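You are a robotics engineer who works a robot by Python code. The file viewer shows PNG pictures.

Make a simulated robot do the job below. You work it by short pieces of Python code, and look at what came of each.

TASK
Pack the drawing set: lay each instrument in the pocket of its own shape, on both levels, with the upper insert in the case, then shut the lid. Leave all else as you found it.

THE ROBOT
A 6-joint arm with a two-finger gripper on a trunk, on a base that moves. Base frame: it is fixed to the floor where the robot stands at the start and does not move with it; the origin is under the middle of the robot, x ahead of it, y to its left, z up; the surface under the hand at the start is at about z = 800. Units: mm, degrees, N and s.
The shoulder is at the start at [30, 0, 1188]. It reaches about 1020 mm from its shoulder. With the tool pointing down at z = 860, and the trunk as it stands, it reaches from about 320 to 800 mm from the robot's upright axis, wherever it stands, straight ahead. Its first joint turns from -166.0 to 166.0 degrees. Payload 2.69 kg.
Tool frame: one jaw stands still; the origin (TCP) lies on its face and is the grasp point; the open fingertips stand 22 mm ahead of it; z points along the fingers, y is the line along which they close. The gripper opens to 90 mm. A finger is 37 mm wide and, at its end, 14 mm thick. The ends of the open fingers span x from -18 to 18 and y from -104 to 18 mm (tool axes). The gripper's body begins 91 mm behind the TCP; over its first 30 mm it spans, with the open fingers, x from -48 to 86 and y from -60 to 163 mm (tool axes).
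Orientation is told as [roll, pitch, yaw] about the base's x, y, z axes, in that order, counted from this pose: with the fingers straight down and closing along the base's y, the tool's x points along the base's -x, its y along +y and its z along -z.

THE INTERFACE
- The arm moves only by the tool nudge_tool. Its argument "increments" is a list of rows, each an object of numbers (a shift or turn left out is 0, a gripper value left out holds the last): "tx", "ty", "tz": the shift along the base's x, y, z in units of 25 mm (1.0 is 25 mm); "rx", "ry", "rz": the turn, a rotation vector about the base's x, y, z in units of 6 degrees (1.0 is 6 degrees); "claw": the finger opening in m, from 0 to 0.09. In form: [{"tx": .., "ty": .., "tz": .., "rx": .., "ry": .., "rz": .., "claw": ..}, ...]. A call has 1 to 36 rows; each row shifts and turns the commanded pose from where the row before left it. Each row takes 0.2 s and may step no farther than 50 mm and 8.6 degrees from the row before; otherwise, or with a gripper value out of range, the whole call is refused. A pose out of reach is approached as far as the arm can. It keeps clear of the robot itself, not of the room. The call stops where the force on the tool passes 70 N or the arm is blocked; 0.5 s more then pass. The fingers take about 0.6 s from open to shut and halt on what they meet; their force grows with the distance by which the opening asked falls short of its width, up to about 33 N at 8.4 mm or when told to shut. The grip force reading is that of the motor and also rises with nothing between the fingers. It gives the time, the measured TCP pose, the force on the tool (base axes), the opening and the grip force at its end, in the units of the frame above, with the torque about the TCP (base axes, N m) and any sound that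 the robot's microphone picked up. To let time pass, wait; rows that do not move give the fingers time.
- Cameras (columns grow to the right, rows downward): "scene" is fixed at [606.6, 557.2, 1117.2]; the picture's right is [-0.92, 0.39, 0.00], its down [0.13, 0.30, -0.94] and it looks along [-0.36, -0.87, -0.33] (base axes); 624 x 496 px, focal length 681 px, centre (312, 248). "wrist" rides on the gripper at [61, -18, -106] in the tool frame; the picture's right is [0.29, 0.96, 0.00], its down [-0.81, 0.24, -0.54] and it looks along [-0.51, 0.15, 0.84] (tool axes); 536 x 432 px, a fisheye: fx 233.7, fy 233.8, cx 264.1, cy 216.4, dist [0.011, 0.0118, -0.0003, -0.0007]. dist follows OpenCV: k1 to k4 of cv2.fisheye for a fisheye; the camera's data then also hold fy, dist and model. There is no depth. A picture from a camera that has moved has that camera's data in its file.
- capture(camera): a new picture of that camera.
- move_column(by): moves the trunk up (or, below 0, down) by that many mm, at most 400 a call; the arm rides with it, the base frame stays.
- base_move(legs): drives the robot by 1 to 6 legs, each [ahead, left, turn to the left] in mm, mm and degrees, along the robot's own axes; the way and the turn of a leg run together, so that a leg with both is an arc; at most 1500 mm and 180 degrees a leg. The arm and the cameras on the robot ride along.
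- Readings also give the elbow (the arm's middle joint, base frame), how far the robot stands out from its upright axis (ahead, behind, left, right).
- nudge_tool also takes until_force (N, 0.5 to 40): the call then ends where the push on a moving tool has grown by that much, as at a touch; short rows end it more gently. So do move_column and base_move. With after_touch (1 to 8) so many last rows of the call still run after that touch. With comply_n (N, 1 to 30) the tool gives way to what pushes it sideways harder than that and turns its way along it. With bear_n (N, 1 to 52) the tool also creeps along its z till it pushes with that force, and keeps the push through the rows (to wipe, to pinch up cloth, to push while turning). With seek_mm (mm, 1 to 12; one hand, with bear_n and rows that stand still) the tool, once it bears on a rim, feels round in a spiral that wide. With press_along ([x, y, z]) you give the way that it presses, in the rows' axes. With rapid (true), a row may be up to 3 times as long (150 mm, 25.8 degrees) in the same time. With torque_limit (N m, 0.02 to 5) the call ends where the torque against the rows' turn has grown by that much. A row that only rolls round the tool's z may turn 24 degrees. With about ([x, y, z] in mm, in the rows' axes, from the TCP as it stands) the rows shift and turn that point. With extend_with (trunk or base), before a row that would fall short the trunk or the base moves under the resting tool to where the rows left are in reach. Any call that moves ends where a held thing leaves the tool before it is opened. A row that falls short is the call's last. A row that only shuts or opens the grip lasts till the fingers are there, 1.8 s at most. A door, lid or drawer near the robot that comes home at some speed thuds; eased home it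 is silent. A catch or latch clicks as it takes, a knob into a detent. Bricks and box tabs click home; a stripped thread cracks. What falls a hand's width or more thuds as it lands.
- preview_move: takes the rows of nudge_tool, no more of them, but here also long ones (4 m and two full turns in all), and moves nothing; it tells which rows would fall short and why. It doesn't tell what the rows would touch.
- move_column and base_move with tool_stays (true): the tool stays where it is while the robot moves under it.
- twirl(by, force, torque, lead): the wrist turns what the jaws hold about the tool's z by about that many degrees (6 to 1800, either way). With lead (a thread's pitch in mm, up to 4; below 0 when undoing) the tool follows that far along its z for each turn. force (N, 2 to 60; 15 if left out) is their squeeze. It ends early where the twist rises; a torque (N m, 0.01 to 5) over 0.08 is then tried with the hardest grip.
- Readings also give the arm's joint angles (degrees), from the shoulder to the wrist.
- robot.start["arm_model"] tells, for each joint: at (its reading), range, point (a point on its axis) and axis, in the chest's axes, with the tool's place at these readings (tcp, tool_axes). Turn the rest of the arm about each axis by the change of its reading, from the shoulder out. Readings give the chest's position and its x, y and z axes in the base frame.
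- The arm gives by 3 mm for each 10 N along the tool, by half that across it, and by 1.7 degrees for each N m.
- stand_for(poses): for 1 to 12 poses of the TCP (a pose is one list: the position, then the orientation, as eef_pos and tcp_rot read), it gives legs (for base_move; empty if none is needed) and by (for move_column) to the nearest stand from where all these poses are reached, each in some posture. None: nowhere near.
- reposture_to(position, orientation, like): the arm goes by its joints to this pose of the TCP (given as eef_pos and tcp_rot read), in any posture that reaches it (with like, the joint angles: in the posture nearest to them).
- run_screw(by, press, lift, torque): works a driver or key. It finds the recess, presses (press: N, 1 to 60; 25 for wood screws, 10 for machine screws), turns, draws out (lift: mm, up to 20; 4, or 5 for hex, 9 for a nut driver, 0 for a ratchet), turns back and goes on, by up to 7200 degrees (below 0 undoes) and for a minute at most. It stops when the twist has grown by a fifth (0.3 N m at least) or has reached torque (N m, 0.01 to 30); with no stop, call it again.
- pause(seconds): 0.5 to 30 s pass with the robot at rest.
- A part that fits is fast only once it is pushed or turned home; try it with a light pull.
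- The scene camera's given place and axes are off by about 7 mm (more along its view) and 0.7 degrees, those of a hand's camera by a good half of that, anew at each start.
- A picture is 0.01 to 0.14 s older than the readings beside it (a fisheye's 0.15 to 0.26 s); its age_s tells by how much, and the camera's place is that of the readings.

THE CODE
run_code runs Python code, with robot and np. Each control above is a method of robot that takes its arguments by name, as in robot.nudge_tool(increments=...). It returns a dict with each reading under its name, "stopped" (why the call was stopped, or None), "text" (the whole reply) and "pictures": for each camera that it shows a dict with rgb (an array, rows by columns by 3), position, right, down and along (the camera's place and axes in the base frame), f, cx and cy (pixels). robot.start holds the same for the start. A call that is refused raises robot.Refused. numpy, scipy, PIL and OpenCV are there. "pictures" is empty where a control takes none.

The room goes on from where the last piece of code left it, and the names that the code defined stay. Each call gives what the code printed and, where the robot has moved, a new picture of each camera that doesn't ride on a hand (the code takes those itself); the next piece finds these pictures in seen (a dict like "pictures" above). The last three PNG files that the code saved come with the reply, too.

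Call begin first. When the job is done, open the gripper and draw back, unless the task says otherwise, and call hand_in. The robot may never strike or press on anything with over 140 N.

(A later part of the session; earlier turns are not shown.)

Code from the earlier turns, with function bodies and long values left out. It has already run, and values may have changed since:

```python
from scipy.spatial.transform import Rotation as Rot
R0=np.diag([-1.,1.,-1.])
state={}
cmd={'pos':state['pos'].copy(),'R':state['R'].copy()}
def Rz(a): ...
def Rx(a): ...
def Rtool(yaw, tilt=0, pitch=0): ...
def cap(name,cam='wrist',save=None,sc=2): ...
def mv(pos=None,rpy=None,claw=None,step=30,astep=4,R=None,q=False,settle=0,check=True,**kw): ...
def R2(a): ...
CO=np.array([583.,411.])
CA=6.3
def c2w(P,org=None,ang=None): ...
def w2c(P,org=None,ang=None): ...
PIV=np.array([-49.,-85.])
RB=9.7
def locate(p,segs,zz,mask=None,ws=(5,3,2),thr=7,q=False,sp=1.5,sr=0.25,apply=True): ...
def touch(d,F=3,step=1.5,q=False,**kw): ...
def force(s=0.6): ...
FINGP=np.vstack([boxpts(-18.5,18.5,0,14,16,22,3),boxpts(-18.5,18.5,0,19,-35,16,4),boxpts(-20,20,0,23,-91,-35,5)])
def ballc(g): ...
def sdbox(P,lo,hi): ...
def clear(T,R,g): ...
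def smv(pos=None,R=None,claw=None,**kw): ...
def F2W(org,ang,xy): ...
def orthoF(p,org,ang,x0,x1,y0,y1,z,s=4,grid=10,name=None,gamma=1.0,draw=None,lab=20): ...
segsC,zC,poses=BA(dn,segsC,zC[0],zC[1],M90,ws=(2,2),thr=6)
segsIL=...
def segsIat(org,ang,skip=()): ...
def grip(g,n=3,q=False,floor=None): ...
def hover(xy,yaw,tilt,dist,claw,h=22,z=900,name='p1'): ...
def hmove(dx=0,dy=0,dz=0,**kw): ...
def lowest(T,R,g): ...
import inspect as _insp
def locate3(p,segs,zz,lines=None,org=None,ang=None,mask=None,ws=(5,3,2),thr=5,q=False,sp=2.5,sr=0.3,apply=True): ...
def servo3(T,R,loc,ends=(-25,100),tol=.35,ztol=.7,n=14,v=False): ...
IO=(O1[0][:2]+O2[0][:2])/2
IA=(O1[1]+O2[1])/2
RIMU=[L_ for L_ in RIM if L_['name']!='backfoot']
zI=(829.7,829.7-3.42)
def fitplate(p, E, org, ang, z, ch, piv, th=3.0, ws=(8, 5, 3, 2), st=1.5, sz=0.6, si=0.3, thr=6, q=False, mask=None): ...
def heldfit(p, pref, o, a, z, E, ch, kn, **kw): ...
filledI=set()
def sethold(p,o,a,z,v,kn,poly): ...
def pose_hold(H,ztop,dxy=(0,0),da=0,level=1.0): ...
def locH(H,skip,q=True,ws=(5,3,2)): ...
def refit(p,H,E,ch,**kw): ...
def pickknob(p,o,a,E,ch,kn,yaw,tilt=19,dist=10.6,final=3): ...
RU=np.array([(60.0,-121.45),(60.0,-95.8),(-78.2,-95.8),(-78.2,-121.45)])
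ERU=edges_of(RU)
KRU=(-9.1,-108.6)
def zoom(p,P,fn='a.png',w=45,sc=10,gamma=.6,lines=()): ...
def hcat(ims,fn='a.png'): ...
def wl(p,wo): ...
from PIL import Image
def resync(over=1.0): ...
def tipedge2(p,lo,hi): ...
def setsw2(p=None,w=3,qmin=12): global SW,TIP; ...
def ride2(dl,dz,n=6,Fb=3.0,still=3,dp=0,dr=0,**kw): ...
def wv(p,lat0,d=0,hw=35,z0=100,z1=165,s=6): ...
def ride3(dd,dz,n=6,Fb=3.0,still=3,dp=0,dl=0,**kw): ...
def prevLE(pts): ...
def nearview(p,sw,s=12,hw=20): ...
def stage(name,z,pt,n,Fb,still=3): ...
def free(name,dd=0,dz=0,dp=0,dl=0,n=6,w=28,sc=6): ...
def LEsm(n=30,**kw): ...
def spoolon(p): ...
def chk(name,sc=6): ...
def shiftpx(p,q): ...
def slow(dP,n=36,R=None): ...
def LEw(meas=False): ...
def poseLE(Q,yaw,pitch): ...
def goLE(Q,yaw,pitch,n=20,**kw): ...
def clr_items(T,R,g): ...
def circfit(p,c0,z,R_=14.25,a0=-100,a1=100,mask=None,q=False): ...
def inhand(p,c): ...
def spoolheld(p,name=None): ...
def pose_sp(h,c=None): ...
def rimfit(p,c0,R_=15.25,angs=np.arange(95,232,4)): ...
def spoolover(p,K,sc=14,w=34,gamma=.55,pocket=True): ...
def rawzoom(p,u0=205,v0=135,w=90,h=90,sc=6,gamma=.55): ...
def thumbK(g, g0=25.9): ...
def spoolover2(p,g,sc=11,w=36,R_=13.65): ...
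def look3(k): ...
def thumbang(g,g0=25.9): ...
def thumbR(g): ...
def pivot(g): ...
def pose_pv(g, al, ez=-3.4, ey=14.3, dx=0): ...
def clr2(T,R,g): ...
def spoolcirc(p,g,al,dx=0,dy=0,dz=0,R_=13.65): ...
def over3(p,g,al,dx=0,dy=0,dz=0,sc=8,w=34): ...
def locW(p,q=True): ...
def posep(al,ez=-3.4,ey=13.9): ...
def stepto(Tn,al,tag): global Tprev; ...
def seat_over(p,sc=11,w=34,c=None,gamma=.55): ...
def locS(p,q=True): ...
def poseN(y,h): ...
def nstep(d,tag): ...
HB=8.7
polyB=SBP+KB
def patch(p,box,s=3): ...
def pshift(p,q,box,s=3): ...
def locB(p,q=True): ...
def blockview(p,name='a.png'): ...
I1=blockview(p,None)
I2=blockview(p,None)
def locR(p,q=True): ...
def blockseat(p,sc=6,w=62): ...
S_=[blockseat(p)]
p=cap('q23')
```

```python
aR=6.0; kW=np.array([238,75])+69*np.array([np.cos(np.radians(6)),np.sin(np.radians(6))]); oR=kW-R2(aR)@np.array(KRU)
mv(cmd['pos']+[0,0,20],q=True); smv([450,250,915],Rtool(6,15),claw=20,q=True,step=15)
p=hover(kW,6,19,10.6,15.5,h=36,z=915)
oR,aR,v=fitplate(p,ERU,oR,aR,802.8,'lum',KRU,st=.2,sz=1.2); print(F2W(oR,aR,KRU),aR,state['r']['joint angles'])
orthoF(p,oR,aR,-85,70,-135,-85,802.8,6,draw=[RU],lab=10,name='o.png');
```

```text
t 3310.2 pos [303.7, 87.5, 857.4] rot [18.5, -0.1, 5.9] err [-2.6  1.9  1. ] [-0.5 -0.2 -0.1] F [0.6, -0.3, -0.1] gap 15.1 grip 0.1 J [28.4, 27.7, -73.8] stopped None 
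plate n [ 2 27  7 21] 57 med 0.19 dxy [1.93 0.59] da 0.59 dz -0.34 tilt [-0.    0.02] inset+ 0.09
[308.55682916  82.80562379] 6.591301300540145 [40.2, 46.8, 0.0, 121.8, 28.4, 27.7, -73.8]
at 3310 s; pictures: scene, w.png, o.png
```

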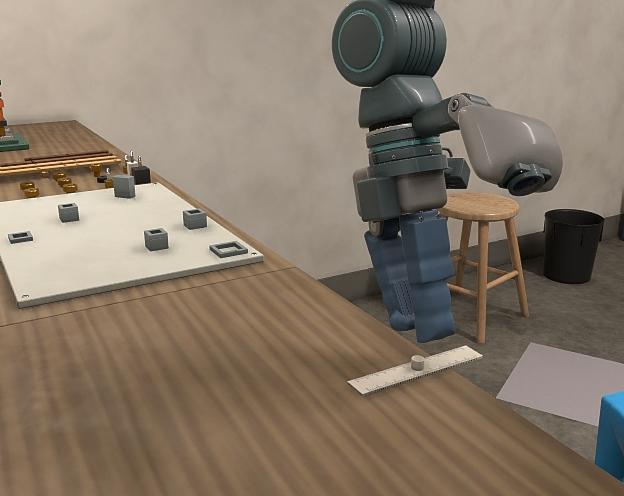

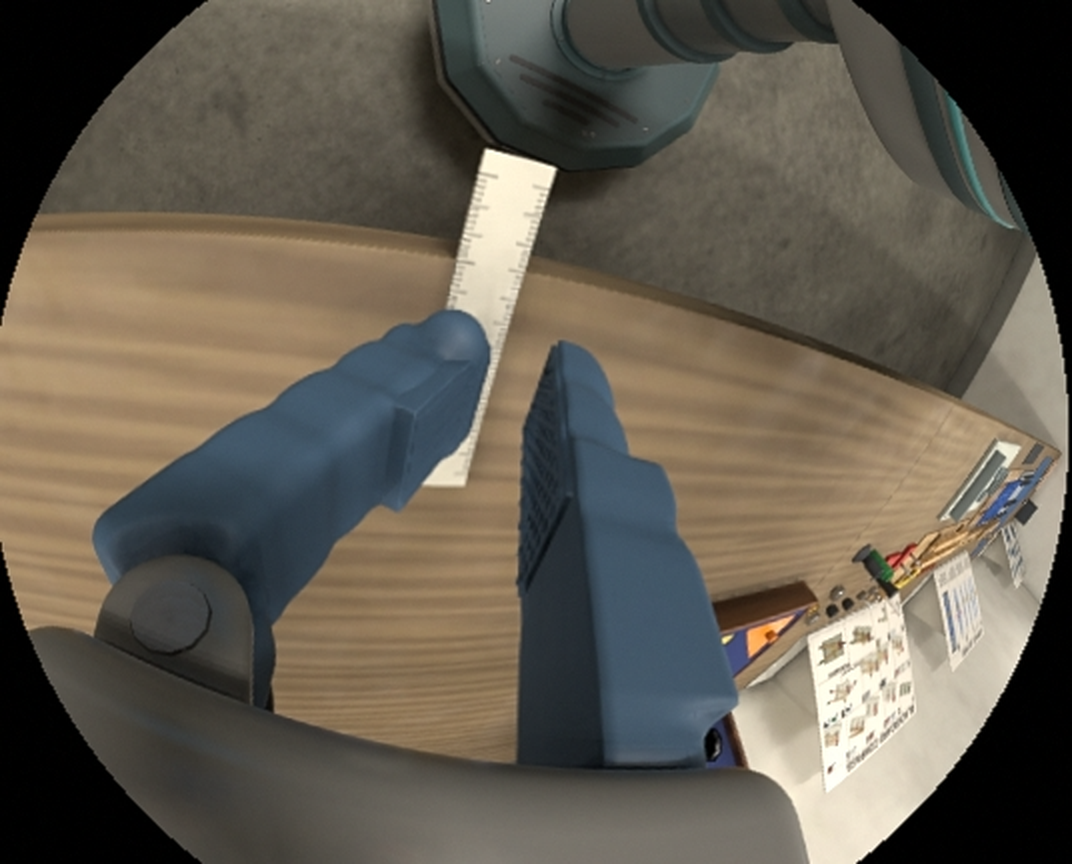

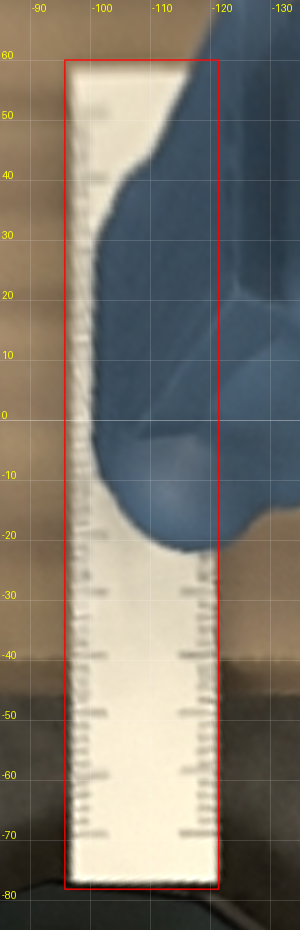

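```python
KG_=np.array(KRU)+[-2.5,0]
p3,p4,oR,aR=pickknob(p,oR,aR,ERU,'lum',KG_,aR)
o3,a3,v3=fitplate(p3,ERU,oR,aR,802.8,'lum',KRU,st=1.0,sz=1.2,ws=(4,3,2))
o4,a4,z4,v4=heldfit(p4,p3,o3,a3,802.8+v3[3],ERU,'lum',KRU,st=6,sz=1.0,si=.1,ws=(6,4,3,2))
orthoF(p4,o4,a4,-85,70,-135,-85,z4,6,draw=[RU],lab=10,name='o.png');
```

```text
plate n [ 7 41  7 19] 74 med 0.17 dxy [-0.27  0.69] da 0.07 dz -0.96 tilt [-0.    0.03] inset+ 0.16
  off [-1.59  1.12  1.44]
plate n [ 6 51  7 18] 82 med 0.19 dxy [-0.68 -0.64] da -0.02 dz -0.11 tilt [-0.    0.01] inset+ 0.11
  off [ 0.82 -1.02  1.89]
plate n [ 7 50  7 19] 83 med 0.19 dxy [-0.18  0.5 ] da 0.04 dz 0.32 tilt [-0.02 -0.  ] inset+ 0.15
  off [-0.66 -0.31  2.32]
touch [305.7, 86.1, 824.6] [19.1, -0.3, 6.5] F [-1.4, -1.1, 2.4] gap 15.1 stopped stopped in row 8: the force on the tool 
plate n [ 7 27  7 21] 62 med 0.22 dxy [ 1.49 -0.24] da 0.01 dz 1.54 tilt [-0.01  0.01] inset+ 0.18
knob in hand [  0.23 -10.52] tip above plate -0.53
[1.1 1.4 4. ]
grip: gap 10.0 force 15.4 F [-1.4, 1.6, 4.8] pos [304.9, 85.2, 823.4] None
grip: gap 9.9 force 25.0 F [-0.7, -0.2, 5.5] pos [305.1, 85.3, 823.5] None
gap 9.9
plate n [ 7 26  7 17] 57 med 0.19 dxy [-0.56  0.31] da 0.08 dz 1.15 tilt [-5.16 -0.81] inset+ 0.22
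plate n [ 7 26  7 17] 57 med 0.21 dxy [0.18 0.04] da 0.07 dz -0.1 tilt [-6.27 -0.79] inset+ 0.03
at 3322 s; pictures: scene, w.png, o.png
```

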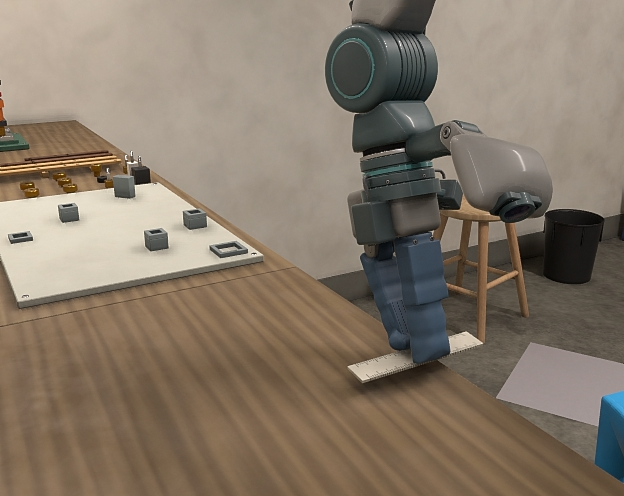

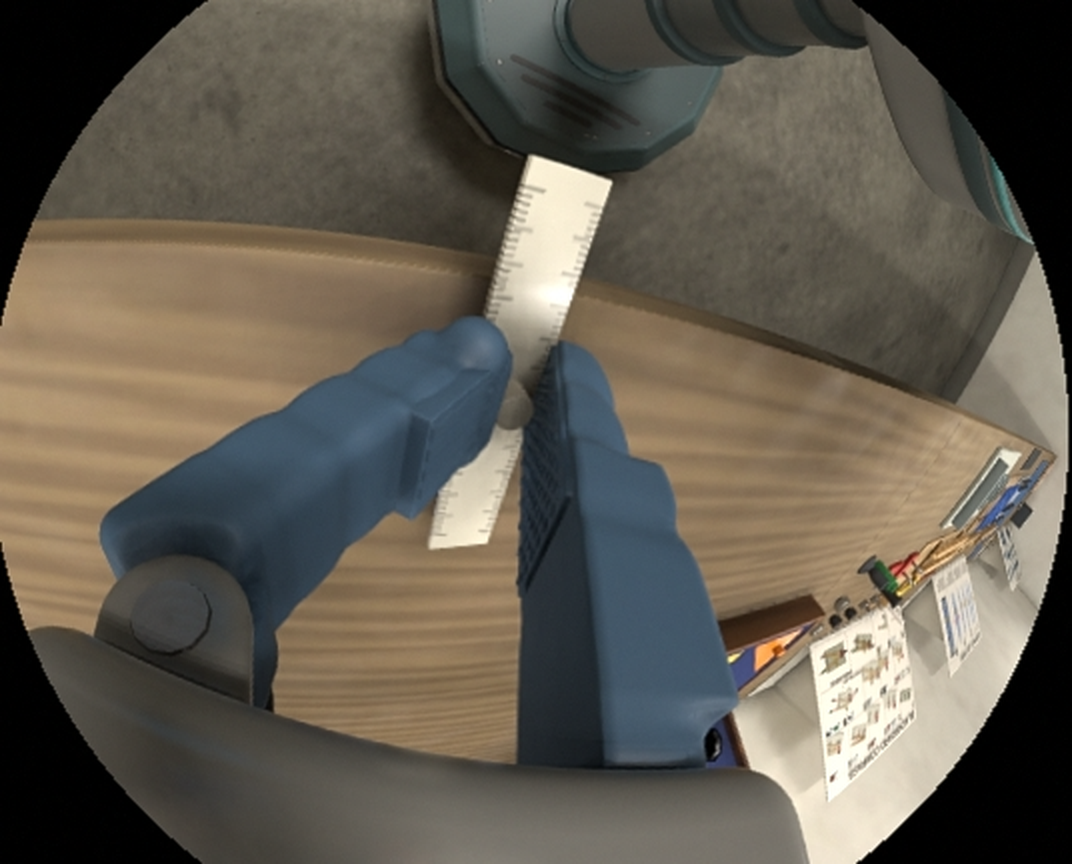

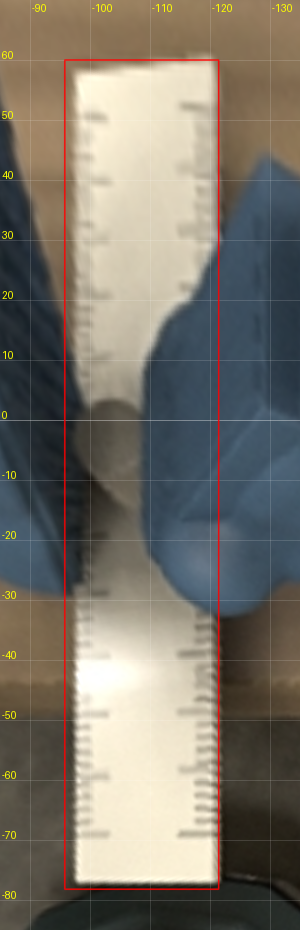

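```python
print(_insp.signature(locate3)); print(RIMU[:2],len(RIMU))
HR=sethold(p4,o4,a4,z4,v4,KRU,RU)
T,R=pose_hold(HR,zI[0]); print(Rot.from_matrix(R@R0.T).as_euler('ZYX',degrees=True),np.round(np.array(lowest(T,R,10))-zI[0],1),np.round(np.array(lowest(T,R,13.5))-zI[0],1))
print({k:round(float(v),1) for k,v in clear(T,R,10)[1].items() if v<15},{k:round(float(v),1) for k,v in clear(T,R,13.5)[1].items() if v<15},{k:round(float(v),1) for k,v in clear(T,R,13.5)[0].items() if v<40})
W=FINGP@R.T+T; Q=np.c_[w2c(W,IO,IA),W[:,2]-zI[0]]; print('sand',sdbox(Q,[10,-86,-4],[80,-63,5.3]).min().round(1),sdbox(Q,[-18,-81,-4],[10,-68,5.3]).min().round(1))
T,R=pose_hold(HR,zI[0]+30)
mv(np.r_[cmd['pos'][:2],895],q=True,step=10); smv([450,220,900],R,q=True,step=14,astep=3); smv(np.r_[T[:2],900],q=True,step=14); smv(T,q=True,settle=2,step=8)
p=cap('q0',save='w.png'); print(state['r']['finger_gap'],state['r']['joint angles'])
locH(HR,[],q=False,ws=(8,5,3,2))(p)
orthoF(p,IO,IA,-100,90,-145,-20,zI[0],5,draw=[RU],lab=10,name='o.png');
```

```text
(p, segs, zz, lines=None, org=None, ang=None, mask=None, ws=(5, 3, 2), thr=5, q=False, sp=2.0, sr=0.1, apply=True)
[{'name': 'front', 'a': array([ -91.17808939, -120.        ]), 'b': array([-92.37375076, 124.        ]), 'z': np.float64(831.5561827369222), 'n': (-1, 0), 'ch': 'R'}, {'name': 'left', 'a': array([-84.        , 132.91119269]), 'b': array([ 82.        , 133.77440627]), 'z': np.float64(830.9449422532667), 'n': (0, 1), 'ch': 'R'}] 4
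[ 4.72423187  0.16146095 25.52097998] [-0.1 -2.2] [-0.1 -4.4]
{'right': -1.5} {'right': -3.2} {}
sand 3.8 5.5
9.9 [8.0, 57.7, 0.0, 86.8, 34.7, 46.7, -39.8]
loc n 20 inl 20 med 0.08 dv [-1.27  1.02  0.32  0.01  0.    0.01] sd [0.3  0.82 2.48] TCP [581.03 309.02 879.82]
at 3331 s; pictures: scene, w.png, o.png
```

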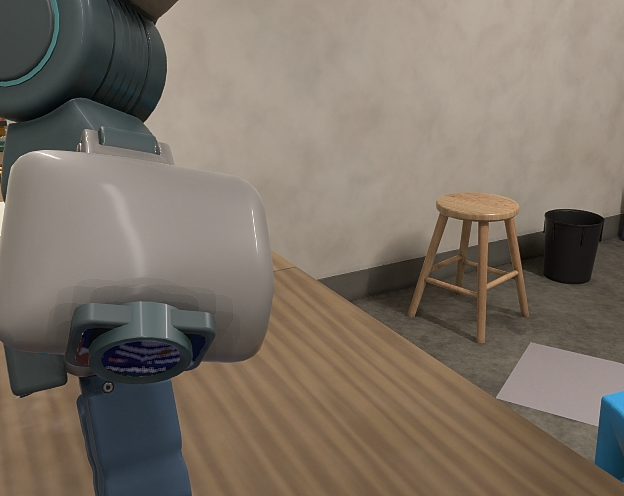

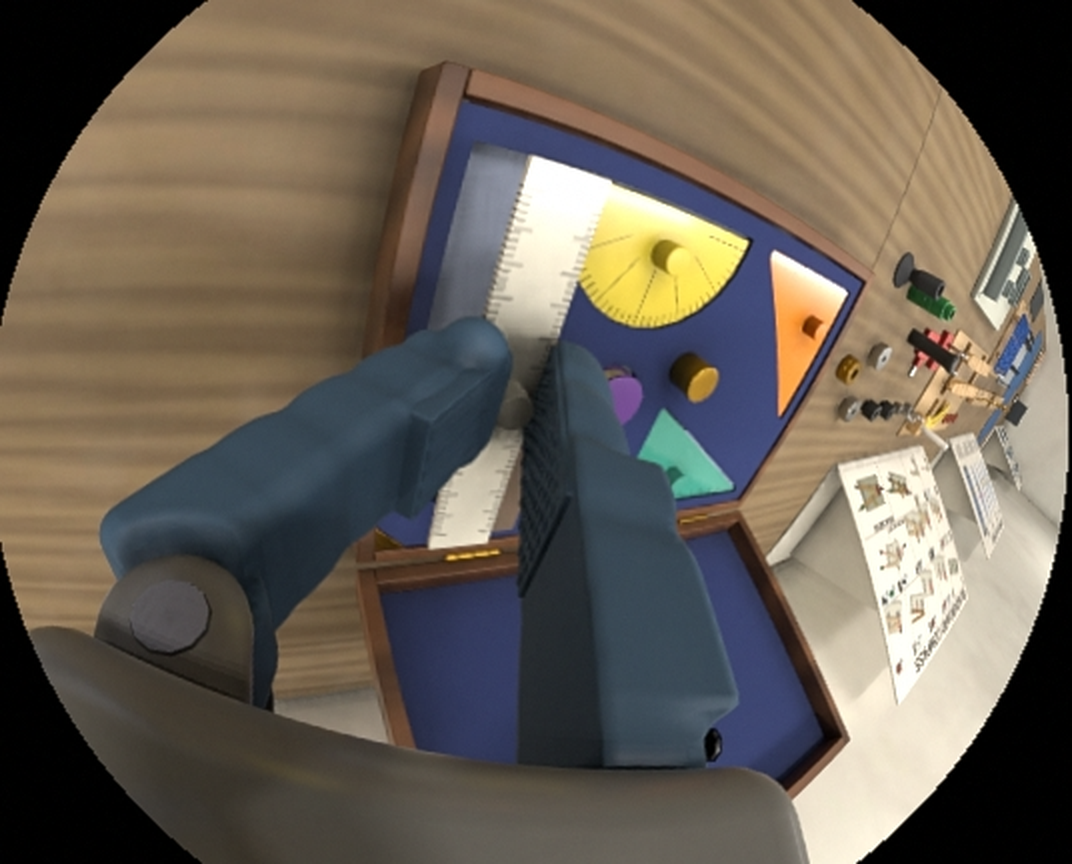

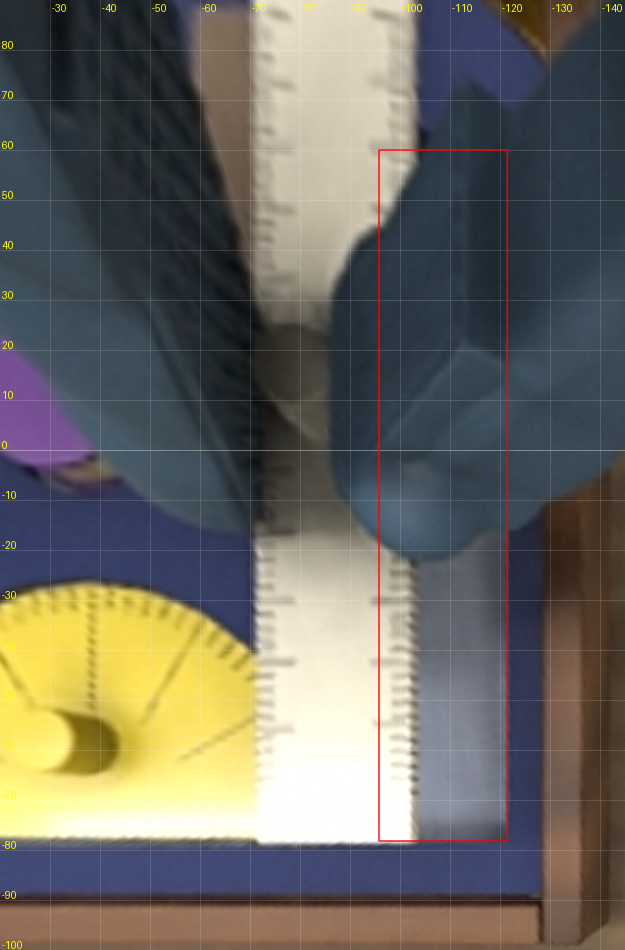

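```python
print({k:(v if k!='mask' else None) for k,v in HR.items()})
print(RU,ERU,RIMU)
p=cap('q0b',save='a.png'); s=cap('s0','scene',save='b.png')
```

```text
{'kn': array([  -9.1, -108.6]), 'K': array([-3.19959192, -8.53865328, 17.82745295]), 'R': array([[-0.99998911,  0.00372063,  0.00281802],
       [ 0.00457173,  0.90241682,  0.43083986],
       [-0.00094003,  0.43084805, -0.902424  ]]), 'mask': None}
[[  60.   -121.45]
 [  60.    -95.8 ]
 [ -78.2   -95.8 ]
 [ -78.2  -121.45]] [(array([  59.  , -118.45]), array([ 59. , -98.8]), array([-1.,  0.])), (array([ 57. , -96.8]), array([-75.2, -96.8]), array([-0., -1.])), (array([-77.2, -98.8]), array([ -77.2 , -118.45]), array([1., 0.])), (array([ -75.2 , -120.45]), array([  57.  , -120.45]), array([-0.,  1.]))] [{'name': 'front', 'a': array([ -91.17808939, -120.        ]), 'b': array([-92.37375076, 124.        ]), 'z': np.float64(831.5561827369222), 'n': (-1, 0), 'ch': 'R'}, {'name': 'left', 'a': array([-84.        , 132.91119269]), 'b': array([ 82.        , 133.77440627]), 'z': np.float64(830.9449422532667), 'n': (0, 1), 'ch': 'R'}, {'name': 'right', 'a': array([ -84.        , -128.92705489]), 'b': array([  70.        , -128.34369487]), 'z': np.float64(831.2554403031385), 'n': (0, -1), 'ch': 'R'}, {'name': 'back', 'a': array([  90.46865822, -110.        ]), 'b': array([ 89.10653467, 124.        ]), 'z': np.float64(829.348256223437), 'n': (1, 0), 'ch': 'R'}]
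at 3331 s; pictures: a.png, b.png
```

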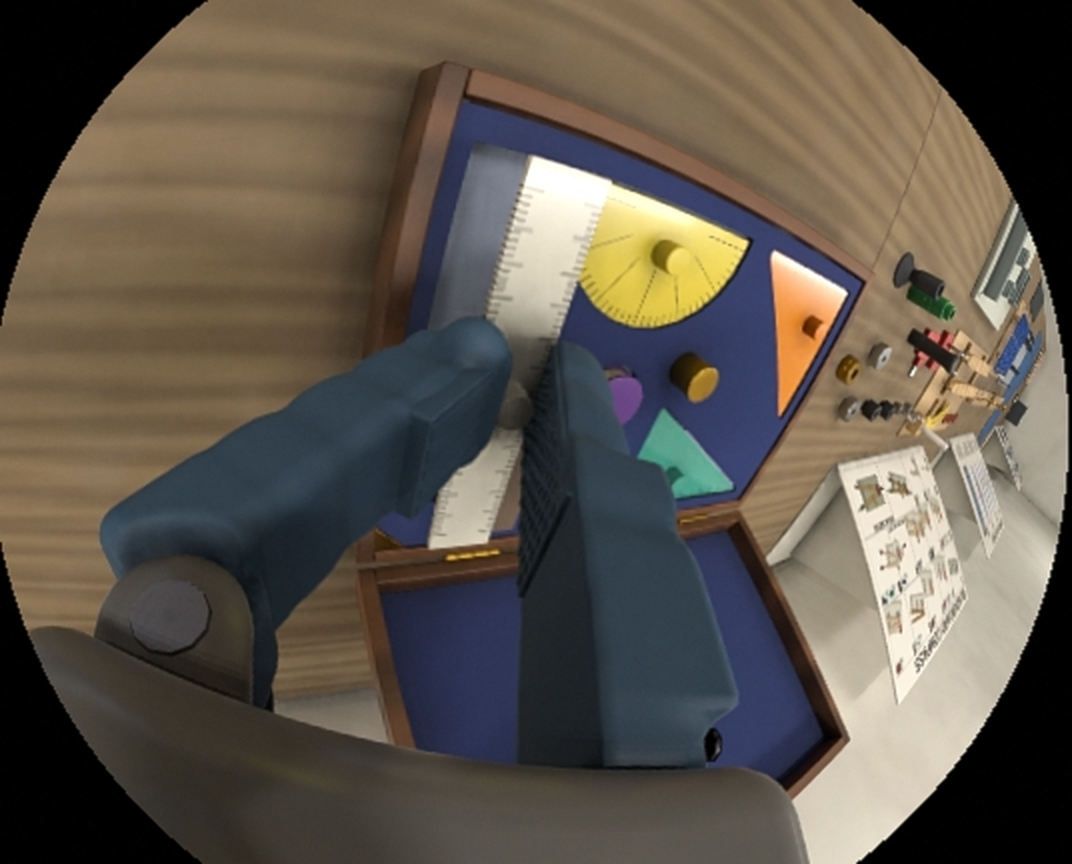

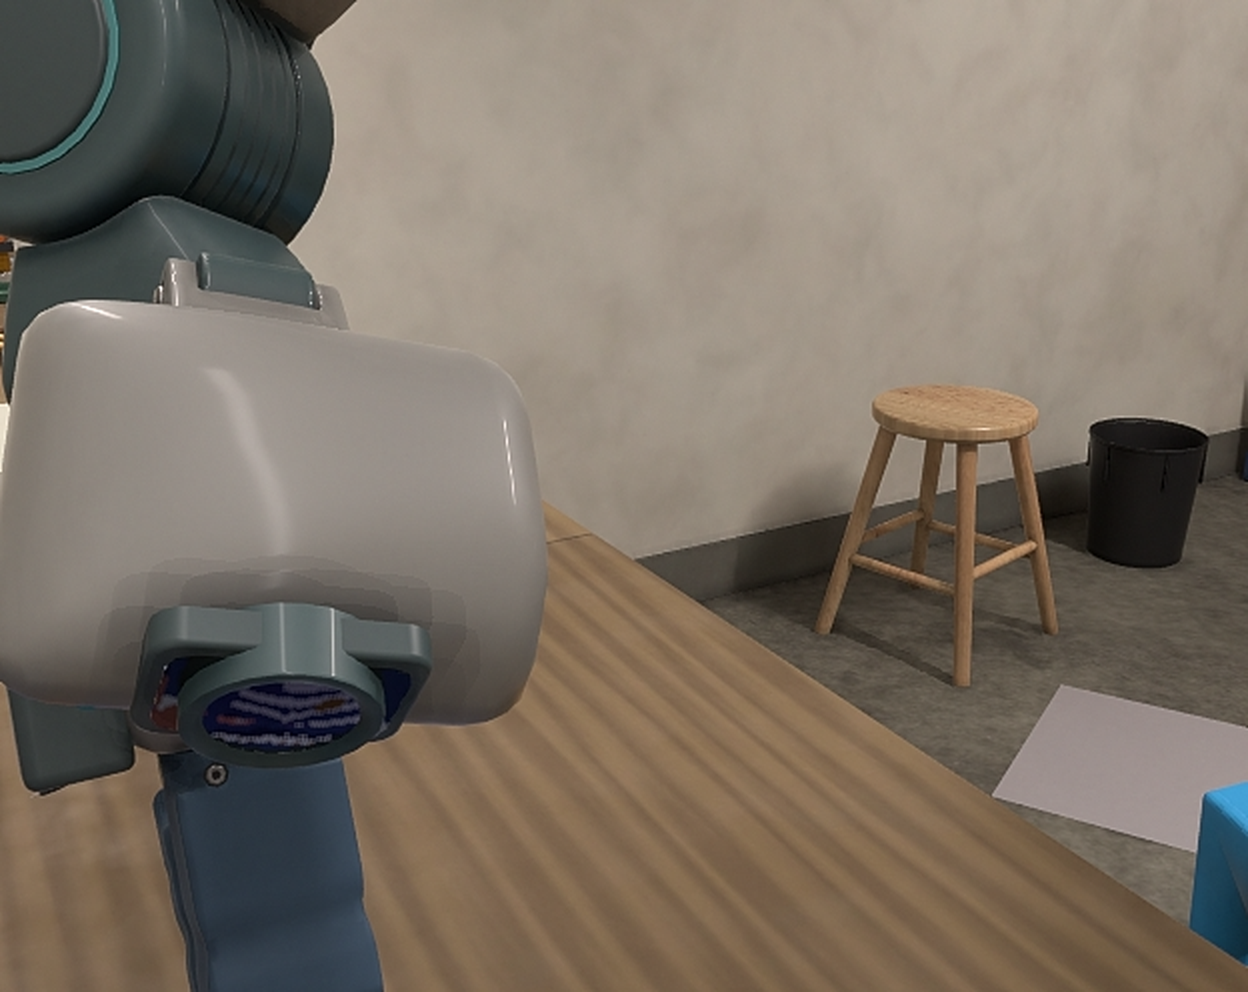

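```python
print(zC,zI,IO,IA,CO,CA)
import copy
for i in range(2):
    p=cap('q0b'); print('read',p['tcp'].round(2))
    q=copy.copy(p); locH(HR,[],q=False)(q)
    q2=copy.copy(p); 
    try:
        r=locate3(q2,[],zC,lines=RIMU,mask=HR['mask']); print(q2['tcp'].round(2))
    except Exception as e: print('err',e)
print(pose_hold(HR,zI[0]+30)[0])
print([ (s_['name'],s_['kind']) for s_ in segsIL if s_['name'] not in filledI][:30], filledI)
```

```text
(p, segs, zz, lines=None, org=None, ang=None, mask=None, ws=(5, 3, 2), thr=5, q=False, sp=2.0, sr=0.1, apply=True)
(p, lines, org, ang, w, mask, ds=4, thr=5)
(np.float64(809.4425652863415), np.float64(805.4842301874485)) (829.7, 826.2800000000001) [585.74069616 413.15596165] 4.9374097845314715 [586.43345507 411.48464908] 4.673303185467969
read [582.3 308.  879.5]
loc n 20 inl 20 med 0.04 dv [-1.21  1.02  0.32  0.01  0.    0.02] sd [0.29 0.82 2.48] TCP [581.09 309.02 879.82]
loc n 0 {'front': 61, 'left': 17, 'right': 14, 'back': 13} inl 105 med 0.06 dv [-1.31  0.62 -2.1   0.01  0.3   0.12] sd [0.22 0.15 0.47] TCP [580.99 308.62 877.4 ]
[580.99 308.62 877.4 ]
read [582.3 308.  879.5]
loc n 20 inl 20 med 0.06 dv [-1.23  1.02  0.32  0.01  0.01  0.02] sd [0.29 0.82 2.48] TCP [581.07 309.02 879.82]
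loc n 0 {'front': 61, 'left': 17, 'right': 14, 'back': 13} inl 105 med 0.06 dv [-1.3   0.62 -2.1   0.01  0.31  0.12] sd [0.22 0.15 0.47] TCP [581.   308.62 877.4 ]
[581.   308.62 877.4 ]
[582.88615759 303.94142341 879.47573009]
[('outer', 'outer'), ('outer', 'outer'), ('outer', 'outer'), ('outer', 'outer'), ('outer', 'outer'), ('ruler', 'pocket'), ('ruler', 'pocket'), ('ruler', 'pocket'), ('ruler', 'pocket')] {'sand', 'prot', 'tri45', 'spool', 'tri30', 'eraser'}
at 3331 s; pictures: none, as the robot has not moved
```

```python
segR=[s_ for s_ in segsIat(IO,IA,filledI) if s_['kind']=='pocket']
def locJ(p,q=True): return locate3(p,segR,zI,lines=RIMU,mask=HR['mask'],q=q,ws=(6,4,3,2))
p=cap('q0b'); locJ(p,False)
T,R=pose_hold(HR,zI[0]+30)
p=servo3(T,R,locJ,ends=(-60,60),tol=.5,v=True)
T,R=pose_hold(HR,zI[0]+14)
mv(cmd['pos']+[0,0,-16],step=4,settle=2,check=False)
p=servo3(T,R,locJ,ends=(-60,60),tol=.4,v=True)
locJ(p,False)
q=cap('q1'); locH(HR,[],q=False)(q)
o,a,z,v=refit(p,HR,ERU,'lum',st=2,si=.1); print('offset',(w2c(F2W(o,a,HR['kn']),IO,IA)-HR['kn']).round(2),round(a-IA,2),'plate top above insert',round(z-zI[0],2))
cap('q1',save='a.png')
orthoF(p,IO,IA,-100,100,-140,-60,zI[0],6,draw=[RU],lab=10,name='o.png')
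```

```text
loc n 20 {'front': 61, 'left': 23, 'right': 13, 'back': 13} inl 117 med 0.07 dv [-1.02  1.51  0.03 -0.56  0.36  0.19] sd [0.33 0.19 1.24] TCP [581.28 309.51 879.53]
  servo 0 worst 5.6 [ 1.63 -5.59  0.04] [ 0.91  0.24 -0.07] F [-0.3, -0.8, -1.1]
  servo 1 worst 1.72 [ 1.72 -0.25  1.41] [-0.17  0.12 -0.  ] F [-0.2, -0.2, -0.7]
  servo 2 worst 0.35 [-0.27  0.2   0.33] [-0.16  0.14  0.  ] F [-0.4, 0.0, 0.5]
t 3334.7 pos [584.0, 300.6, 865.0] rot [25.7, 0.0, 4.6] err [-1.9  1.9  0.2] [-0.4 -0.1 -0.1] F [-0.2, -0.5, 0.0] gap 9.9 grip 24.8 J [35.1, 47.3, -40.8] stopped None 
  servo 0 worst 2.65 [-0.57  2.62  0.73] [-0.2   0.14  0.02] F [-0.2, -0.5, 0.0]
  servo 1 worst 0.82 [ 0.79 -0.23  0.65] [-0.21  0.14  0.02] F [-0.4, 0.1, 0.2]
  servo 2 worst 0.8 [-0.64  0.46  0.65] [-0.22  0.14 -0.01] F [0.3, -0.1, 0.6]
  servo 3 worst 0.44 [0.48 0.08 0.11] [-0.21  0.14  0.03] F [0.0, -1.3, 0.1]
loc n 0 {'front': 61, 'left': 0, 'right': 13, 'back': 17} inl 91 med 0.08 dv [-0.89 -0.44 -2.03  0.01  0.    0.1 ] sd [0.15 0.16 0.42] TCP [582.41 303.86 863.37]
locate: too few 0
plate n [ 7 26  7 17] 57 med 0.14 dxy [-0.18  0.39] da -0.29 dz -0.21 tilt [-0.25 -0.63] inset+ 0.26
offset [-0.57  0.42] -0.32 plate top above insert 13.69
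at 3337 s; pictures: scene, a.png, o.png
```

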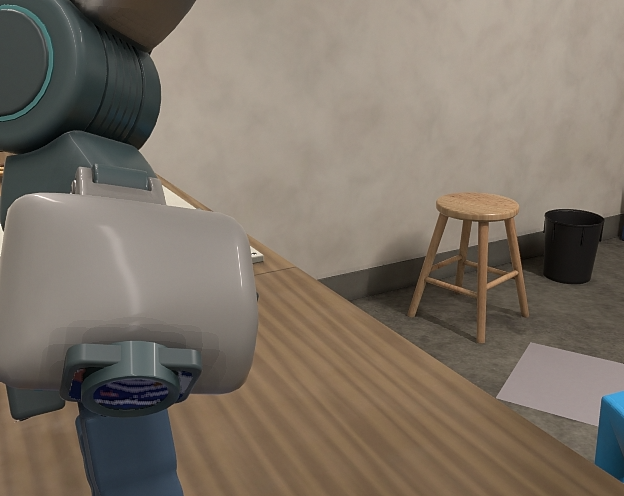

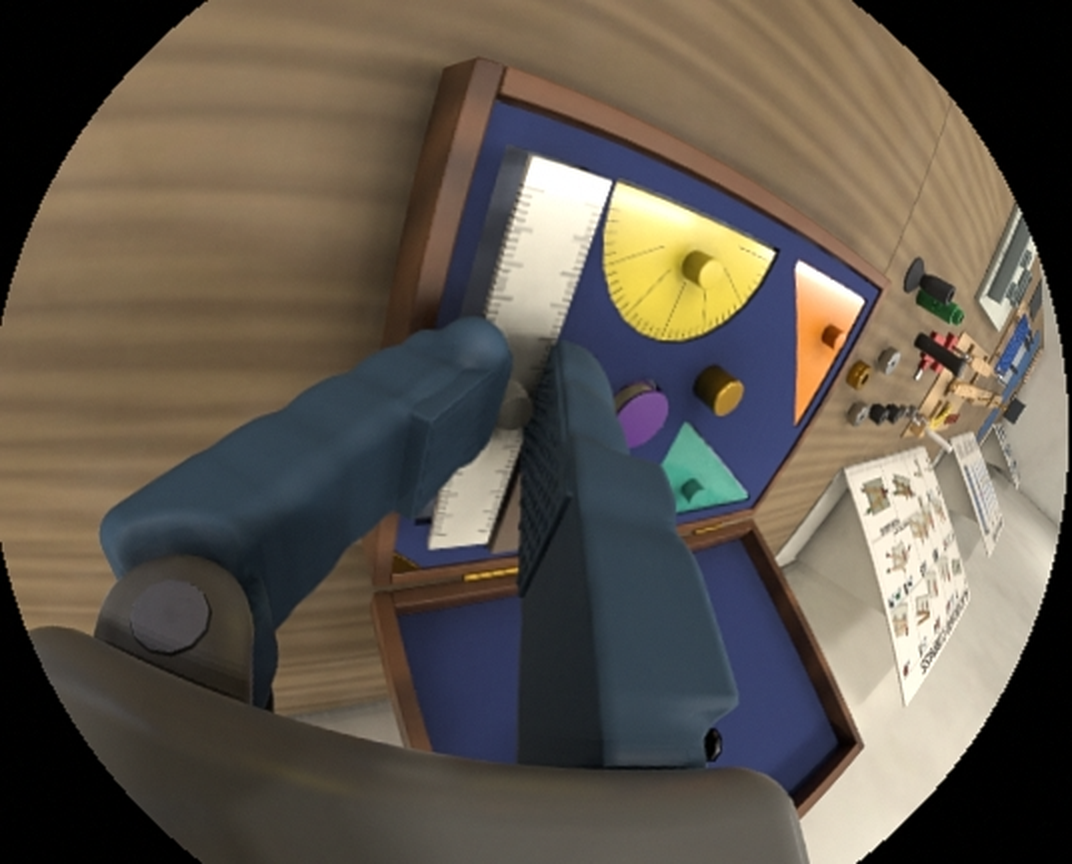

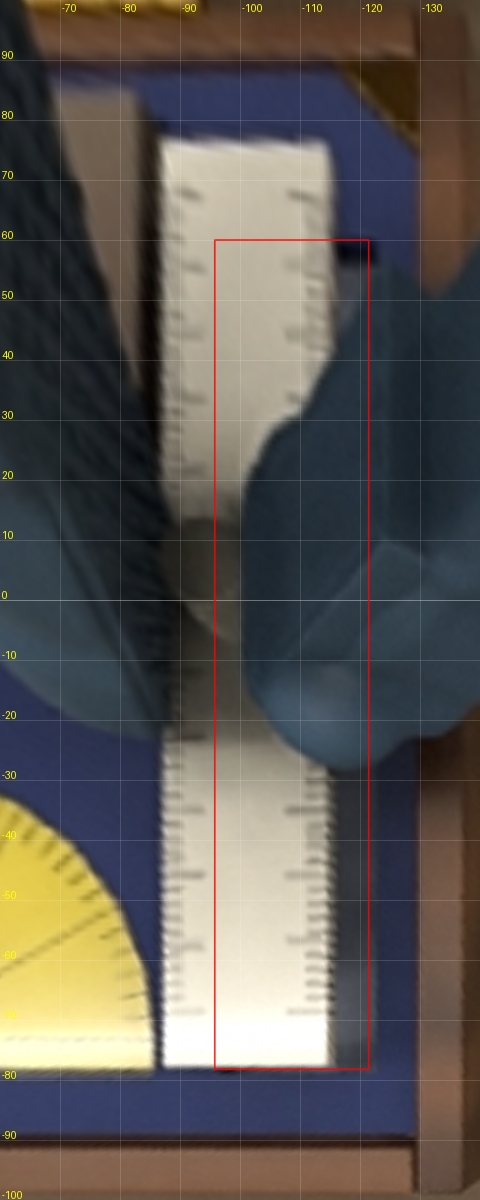

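```python
ps=[]
for i in range(4):
    q=cap('t%d'%i); locJ(q); ps.append(q); print(q['tcp'].round(2))
pa=copy.copy(ps[-1]); pa['rgb']=np.mean([q['rgb'] for q in ps],0).round().astype(np.uint8)
for k in list(pa.keys()):
    if k not in ps[-1]: pass
print([k for k in pa.keys()])
print(w2c(np.array(pa['position'])[:2],IO,IA),pa['position'][2]-zI[0])
A=orthoF(pa,IO,IA,-100,-20,-140,-100,zI[0],12,draw=[RU],lab=10,gamma=.55)
B=orthoF(pa,IO,IA,20,100,-140,-100,zI[0],12,draw=[RU],lab=10,gamma=.55)
hcat([Image.fromarray(A),Image.fromarray(B)],'o.png')
```

```text
[582.41 303.86 863.36]
[582.41 303.85 863.37]
[582.4  303.86 863.35]
[582.4  303.86 863.35]
['position', 'right', 'down', 'along', 'f', 'cx', 'cy', 'fy', 'dist', 'model', 'age_s', 'rgb', 'tcp', 'R', 'gap', 'cpos', 'cR', 'J', 'tcp0', 'R0', '_chpocket', '_chouter', '_c2R']
[ -75.45304075 -171.61365347] 120.65567301867634
at 3337 s; pictures: o.png
```

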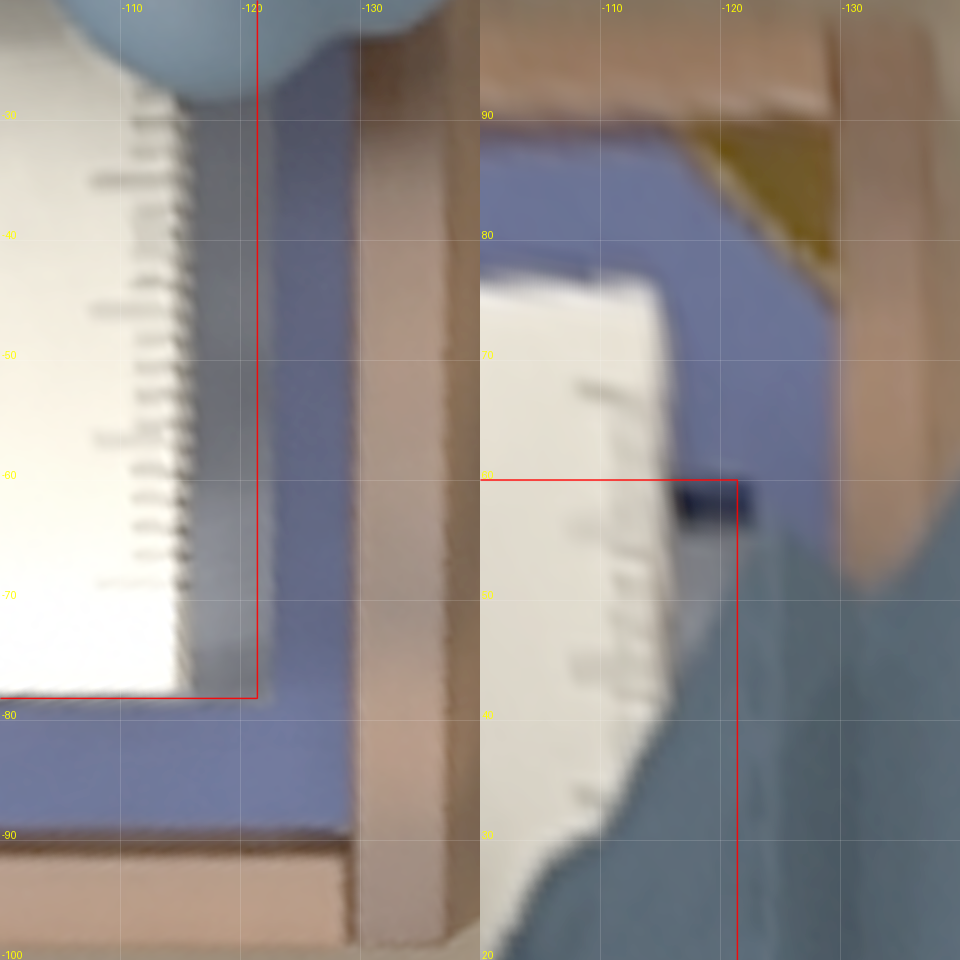

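```python
o,a,z,v=refit(pa,HR,ERU,'lum',st=2,si=.1)
def poseR(ztop,dt=0,dxy=(-.35,-1.3),da=.3):
    R=Rz(IA+da)@Rx(dt)@HR['R'].T
    return np.r_[F2W(IO,IA,HR['kn']+np.array(dxy)),ztop]-R@HR['K'],R
def dense_thumb(g):
    b=ballc(g); e=(b-PIV)/np.linalg.norm(b-PIV); n=np.array([e[1],-e[0]])
    P=[]
    for a_ in np.linspace(0,2*np.pi,90,endpoint=False): P.append([0,b[0]+RB*np.cos(a_),b[1]+RB*np.sin(a_)])
    P+=[[0,*(PIV+e*l+n*w)] for l in np.arange(0,95,1) for w in (-15,5)]
    return np.array(P)
for dt in (0,-3,-6):
    T,R=poseR(zI[0],dt)
    for g in (9.9,13,15):
        W=dense_thumb(g)@R.T+T; c=w2c(W[:,:2],IO,IA); m=c[:,1]<-129
        print(dt,g,'thumb low',(W[:,2].min()-zI[0]).round(1),'at y',c[np.argmin(W[:,2]),1].round(1),'over rim',(W[m,2].min()-831.3).round(1))
    W=FINGP@R.T+T; c=w2c(W[:,:2],IO,IA); print('   finger low',(W[:,2].min()-zI[0]).round(1),c[np.argmin(W[:,2])].round(1), 'max y low',c[W[:,2]<zI[0]+14,1].max().round(1))
print(PIV,ballc(9.9),RB)
```

```text
plate n [ 7 26  7 17] 57 med 0.14 dxy [-0.21  0.38] da -0.3 dz -0.21 tilt [-0.3  -0.64] inset+ 0.25
0 9.9 thumb low -2.9 at y -136.5 over rim -4.5
0 13 thumb low -4.7 at y -139.2 over rim -6.3
0 15 thumb low -5.8 at y -140.9 over rim -7.4
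   finger low -0.1 [   5.8 -100.4] max y low -85.8
-3 9.9 thumb low -1.5 at y -136.6 over rim -3.1
-3 13 thumb low -3.1 at y -139.4 over rim -4.7
-3 15 thumb low -4.2 at y -129.6 over rim -5.8
   finger low -0.6 [   5.8 -100.4] max y low -85.1
-6 9.9 thumb low -0.5 at y -124.6 over rim -1.7
-6 13 thumb low -2.1 at y -127.3 over rim -3.6
-6 15 thumb low -3.2 at y -129.1 over rim -4.8
   finger low -1.1 [   5.8 -100.4] max y low -84.5
[-49. -85.] [-19.6     4.166] 9.7
at 3337 s; pictures: none, as the robot has not moved
```

```python
T,R=poseR(zI[0]+14,-5.5); Tc,Rc_=pose_hold(HR,zI[0]+14)
mv(cmd['pos']+(T-pa['tcp']),R=Rz(.3)@Rz(IA)@Rx(-5.5)@Rz(-IA)@cmd['R'],step=3,astep=1.5,settle=2,check=False)
p=servo3(T,R,locJ,ends=(-60,60),tol=.6,v=True)
T,R=poseR(zI[0]+7,-5.5)
mv(cmd['pos']+[0,0,-7],step=2,settle=2,check=False)
p=servo3(T,R,locJ,ends=(-60,60),tol=.35,v=True)
def chk(name='t0'):
    p=cap(name); locJ(p,False)
    K=p['tcp']+p['R']@HR['K']; print('K',(w2c(K[:2],IO,IA)-HR['kn']).round(2),'z',(K[2]-zI[0]).round(2))
    RU2=RU+[-.35,-1.3]
    A=orthoF(p,IO,IA,-100,-20,-140,-85,zI[0],10,draw=[RU2],lab=10,gamma=.55)
    B=orthoF(p,IO,IA,20,100,-140,-85,zI[0],10,draw=[RU2],lab=10,gamma=.55)
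    hcat([Image.fromarray(A),Image.fromarray(B)],'o.png'); return p
p=chk()
```

```text
t 3338.5 pos [582.1, 305.0, 865.4] rot [20.2, -0.2, 5.1] err [-3.4  3.2 -0.8] [-0.3 -0.3  0.1] F [-0.9, -0.3, -0.5] gap 9.9 grip 25.6 J [29.6, 43.0, -35.4] stopped None 
  servo 0 worst 1.48 [-0.16 -1.24 -0.2 ] [-0.23  0.25 -0.14] F [-0.9, -0.3, -0.5]
  servo 1 worst 0.93 [-0.83  0.14  0.12] [-0.23  0.16 -0.16] F [1.0, -0.4, 0.6]
  servo 2 worst 0.66 [ 0.14 -0.43 -0.53] [-0.22  0.18 -0.14] F [-0.7, -0.1, -0.5]
t 3341.2 pos [582.8, 304.6, 859.0] rot [20.2, -0.1, 5.1] err [-2.2  3.4 -0.1] [-0.3 -0.2  0.3] F [-0.9, -0.5, 0.0] gap 9.9 grip 24.8 J [29.9, 42.5, -35.9] stopped None 
  servo 0 worst 1.18 [ 1.19 -0.13  0.4 ] [-0.21  0.22 -0.15] F [-0.9, -0.5, 0.0]
  servo 1 worst 0.39 [0.15 0.09 0.87] [-0.21  0.22  0.35] F [0.4, 0.5, 0.0]
  servo 2 worst 0.41 [-0.3  -0.03 -0.69] [-0.26  0.1  -0.14] F [0.7, -0.4, -0.8]
  servo 3 worst 0.97 [ 0.54 -0.59 -0.23] [-0.26  0.1  -0.15] F [0.4, -0.4, 0.2]
  servo 4 worst 0.62 [ 0.16 -0.37  0.09] [-0.26  0.11 -0.14] F [-1.0, -0.1, -0.5]
  servo 5 worst 0.93 [-0.65 -0.2   0.75] [-0.23  0.2   0.34] F [0.4, -0.4, 0.0]
  servo 6 worst 0.92 [-0.13 -0.53 -0.64] [-0.21  0.    0.31] F [-0.8, 0.2, 0.1]
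  servo 7 worst 0.38 [0.   0.33 0.25] [-0.22  0.02 -0.12] F [-0.6, -0.4, -0.4]
loc n 0 {'front': 61, 'left': 0, 'right': 13, 'back': 25} inl 99 med 0.05 dv [-0.62  1.27 -0.76  0.04  0.    0.13] sd [0.13 0.13 0.27] TCP [582.48 304.17 856.14]
K [-0.36 -1.54] z 6.75
at 3346 s; pictures: scene, o.png
```

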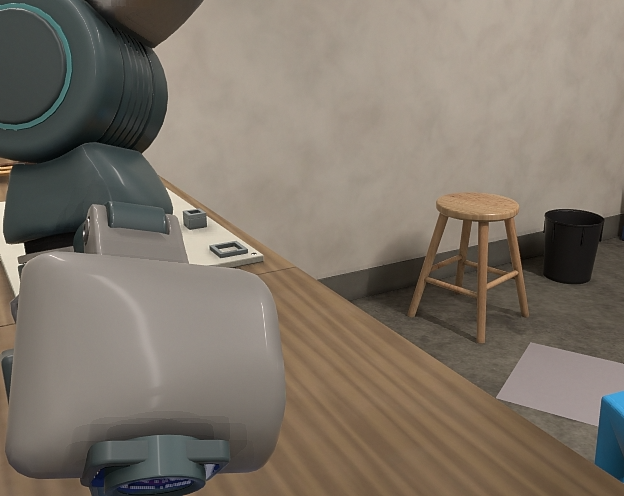

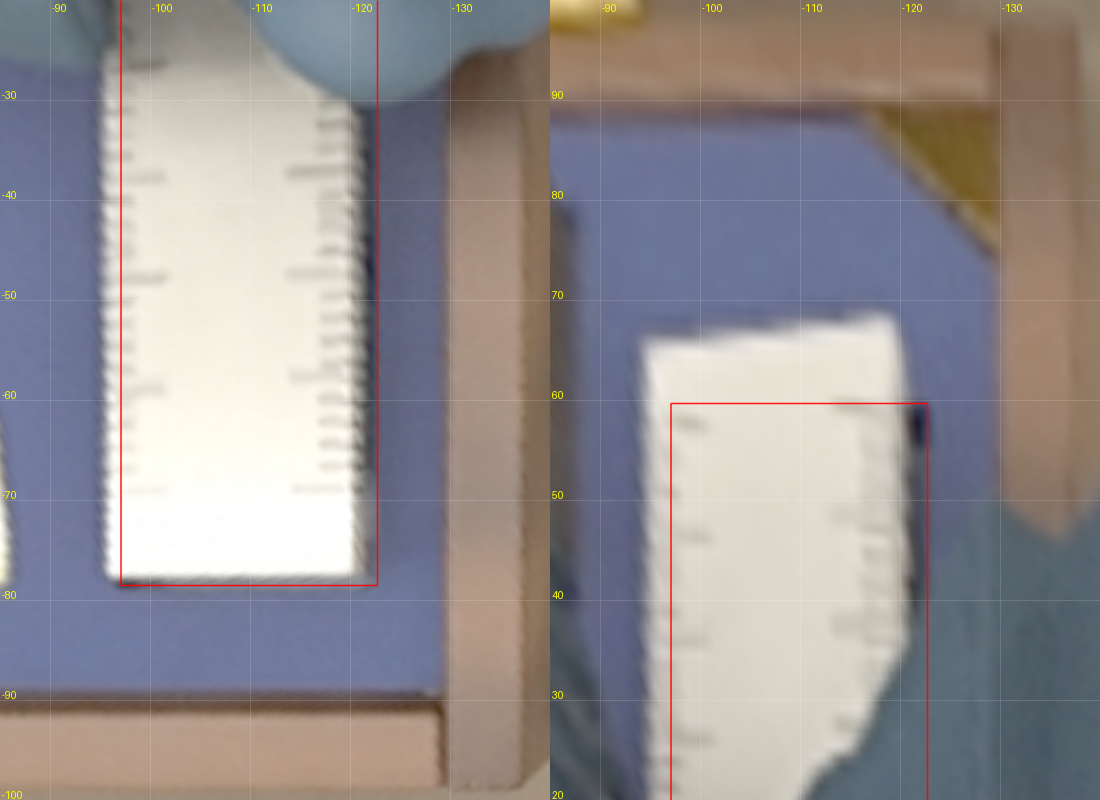

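```python
T,R=poseR(zI[0]+5.5,-5.5,dxy=(-.35,-.8))
p=servo3(T,R,locJ,ends=(-60,60),tol=.33,v=True)
p=chk()
touch([0,0,-6],3,1.0); print(force(.5))
p=chk('t1'); cap('t1',save='a.png')
```

```text
servo 0 worst 0.88 [-0.04  0.82 -1.27] [-0.22  0.02 -0.13] F [-0.6, -0.4, -0.4]
  servo 1 worst 0.83 [-0.01  0.77 -1.18] [-0.22  0.02 -0.13] F [-0.4, 0.0, 0.1]
  servo 2 worst 0.6 [ 0.5   0.29 -0.79] [-0.22  0.02 -0.12] F [-0.7, -1.1, 0.3]
  servo 3 worst 0.67 [-0.31  0.52  0.04] [-0.22  0.02 -0.13] F [0.4, 0.0, -0.4]
  servo 4 worst 0.95 [-0.12 -0.74  0.65] [-0.23  0.02 -0.12] F [0.6, -0.1, 0.2]
  servo 5 worst 0.34 [ 0.15  0.25 -0.29] [-0.22  0.02 -0.12] F [-0.4, 0.1, -0.4]
loc n 0 {'front': 61, 'left': 0, 'right': 13, 'back': 25} inl 99 med 0.06 dv [-0.82  0.84 -2.31  0.04  0.01  0.13] sd [0.13 0.13 0.28] TCP [582.28 304.74 855.19]
K [-0.5  -0.95] z 5.8
touch [583.6, 304.4, 852.7] [20.2, 0.1, 5.0] F [-0.6, -0.7, 1.3] gap 9.1 stopped stopped in row 6: the force on the tool 
(array([-0.2,  1. ,  0.8]), array([-0.05,  0.  , -0.02]))
loc n 0 {'front': 61, 'left': 0, 'right': 12, 'back': 25} inl 98 med 0.06 dv [-0.92  0.07 -2.14 -0.    0.    0.07] sd [0.12 0.13 0.26] TCP [582.68 304.47 850.56]
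K [-0.13 -1.27] z 1.17
at 3352 s; pictures: scene, o.png, a.png
```

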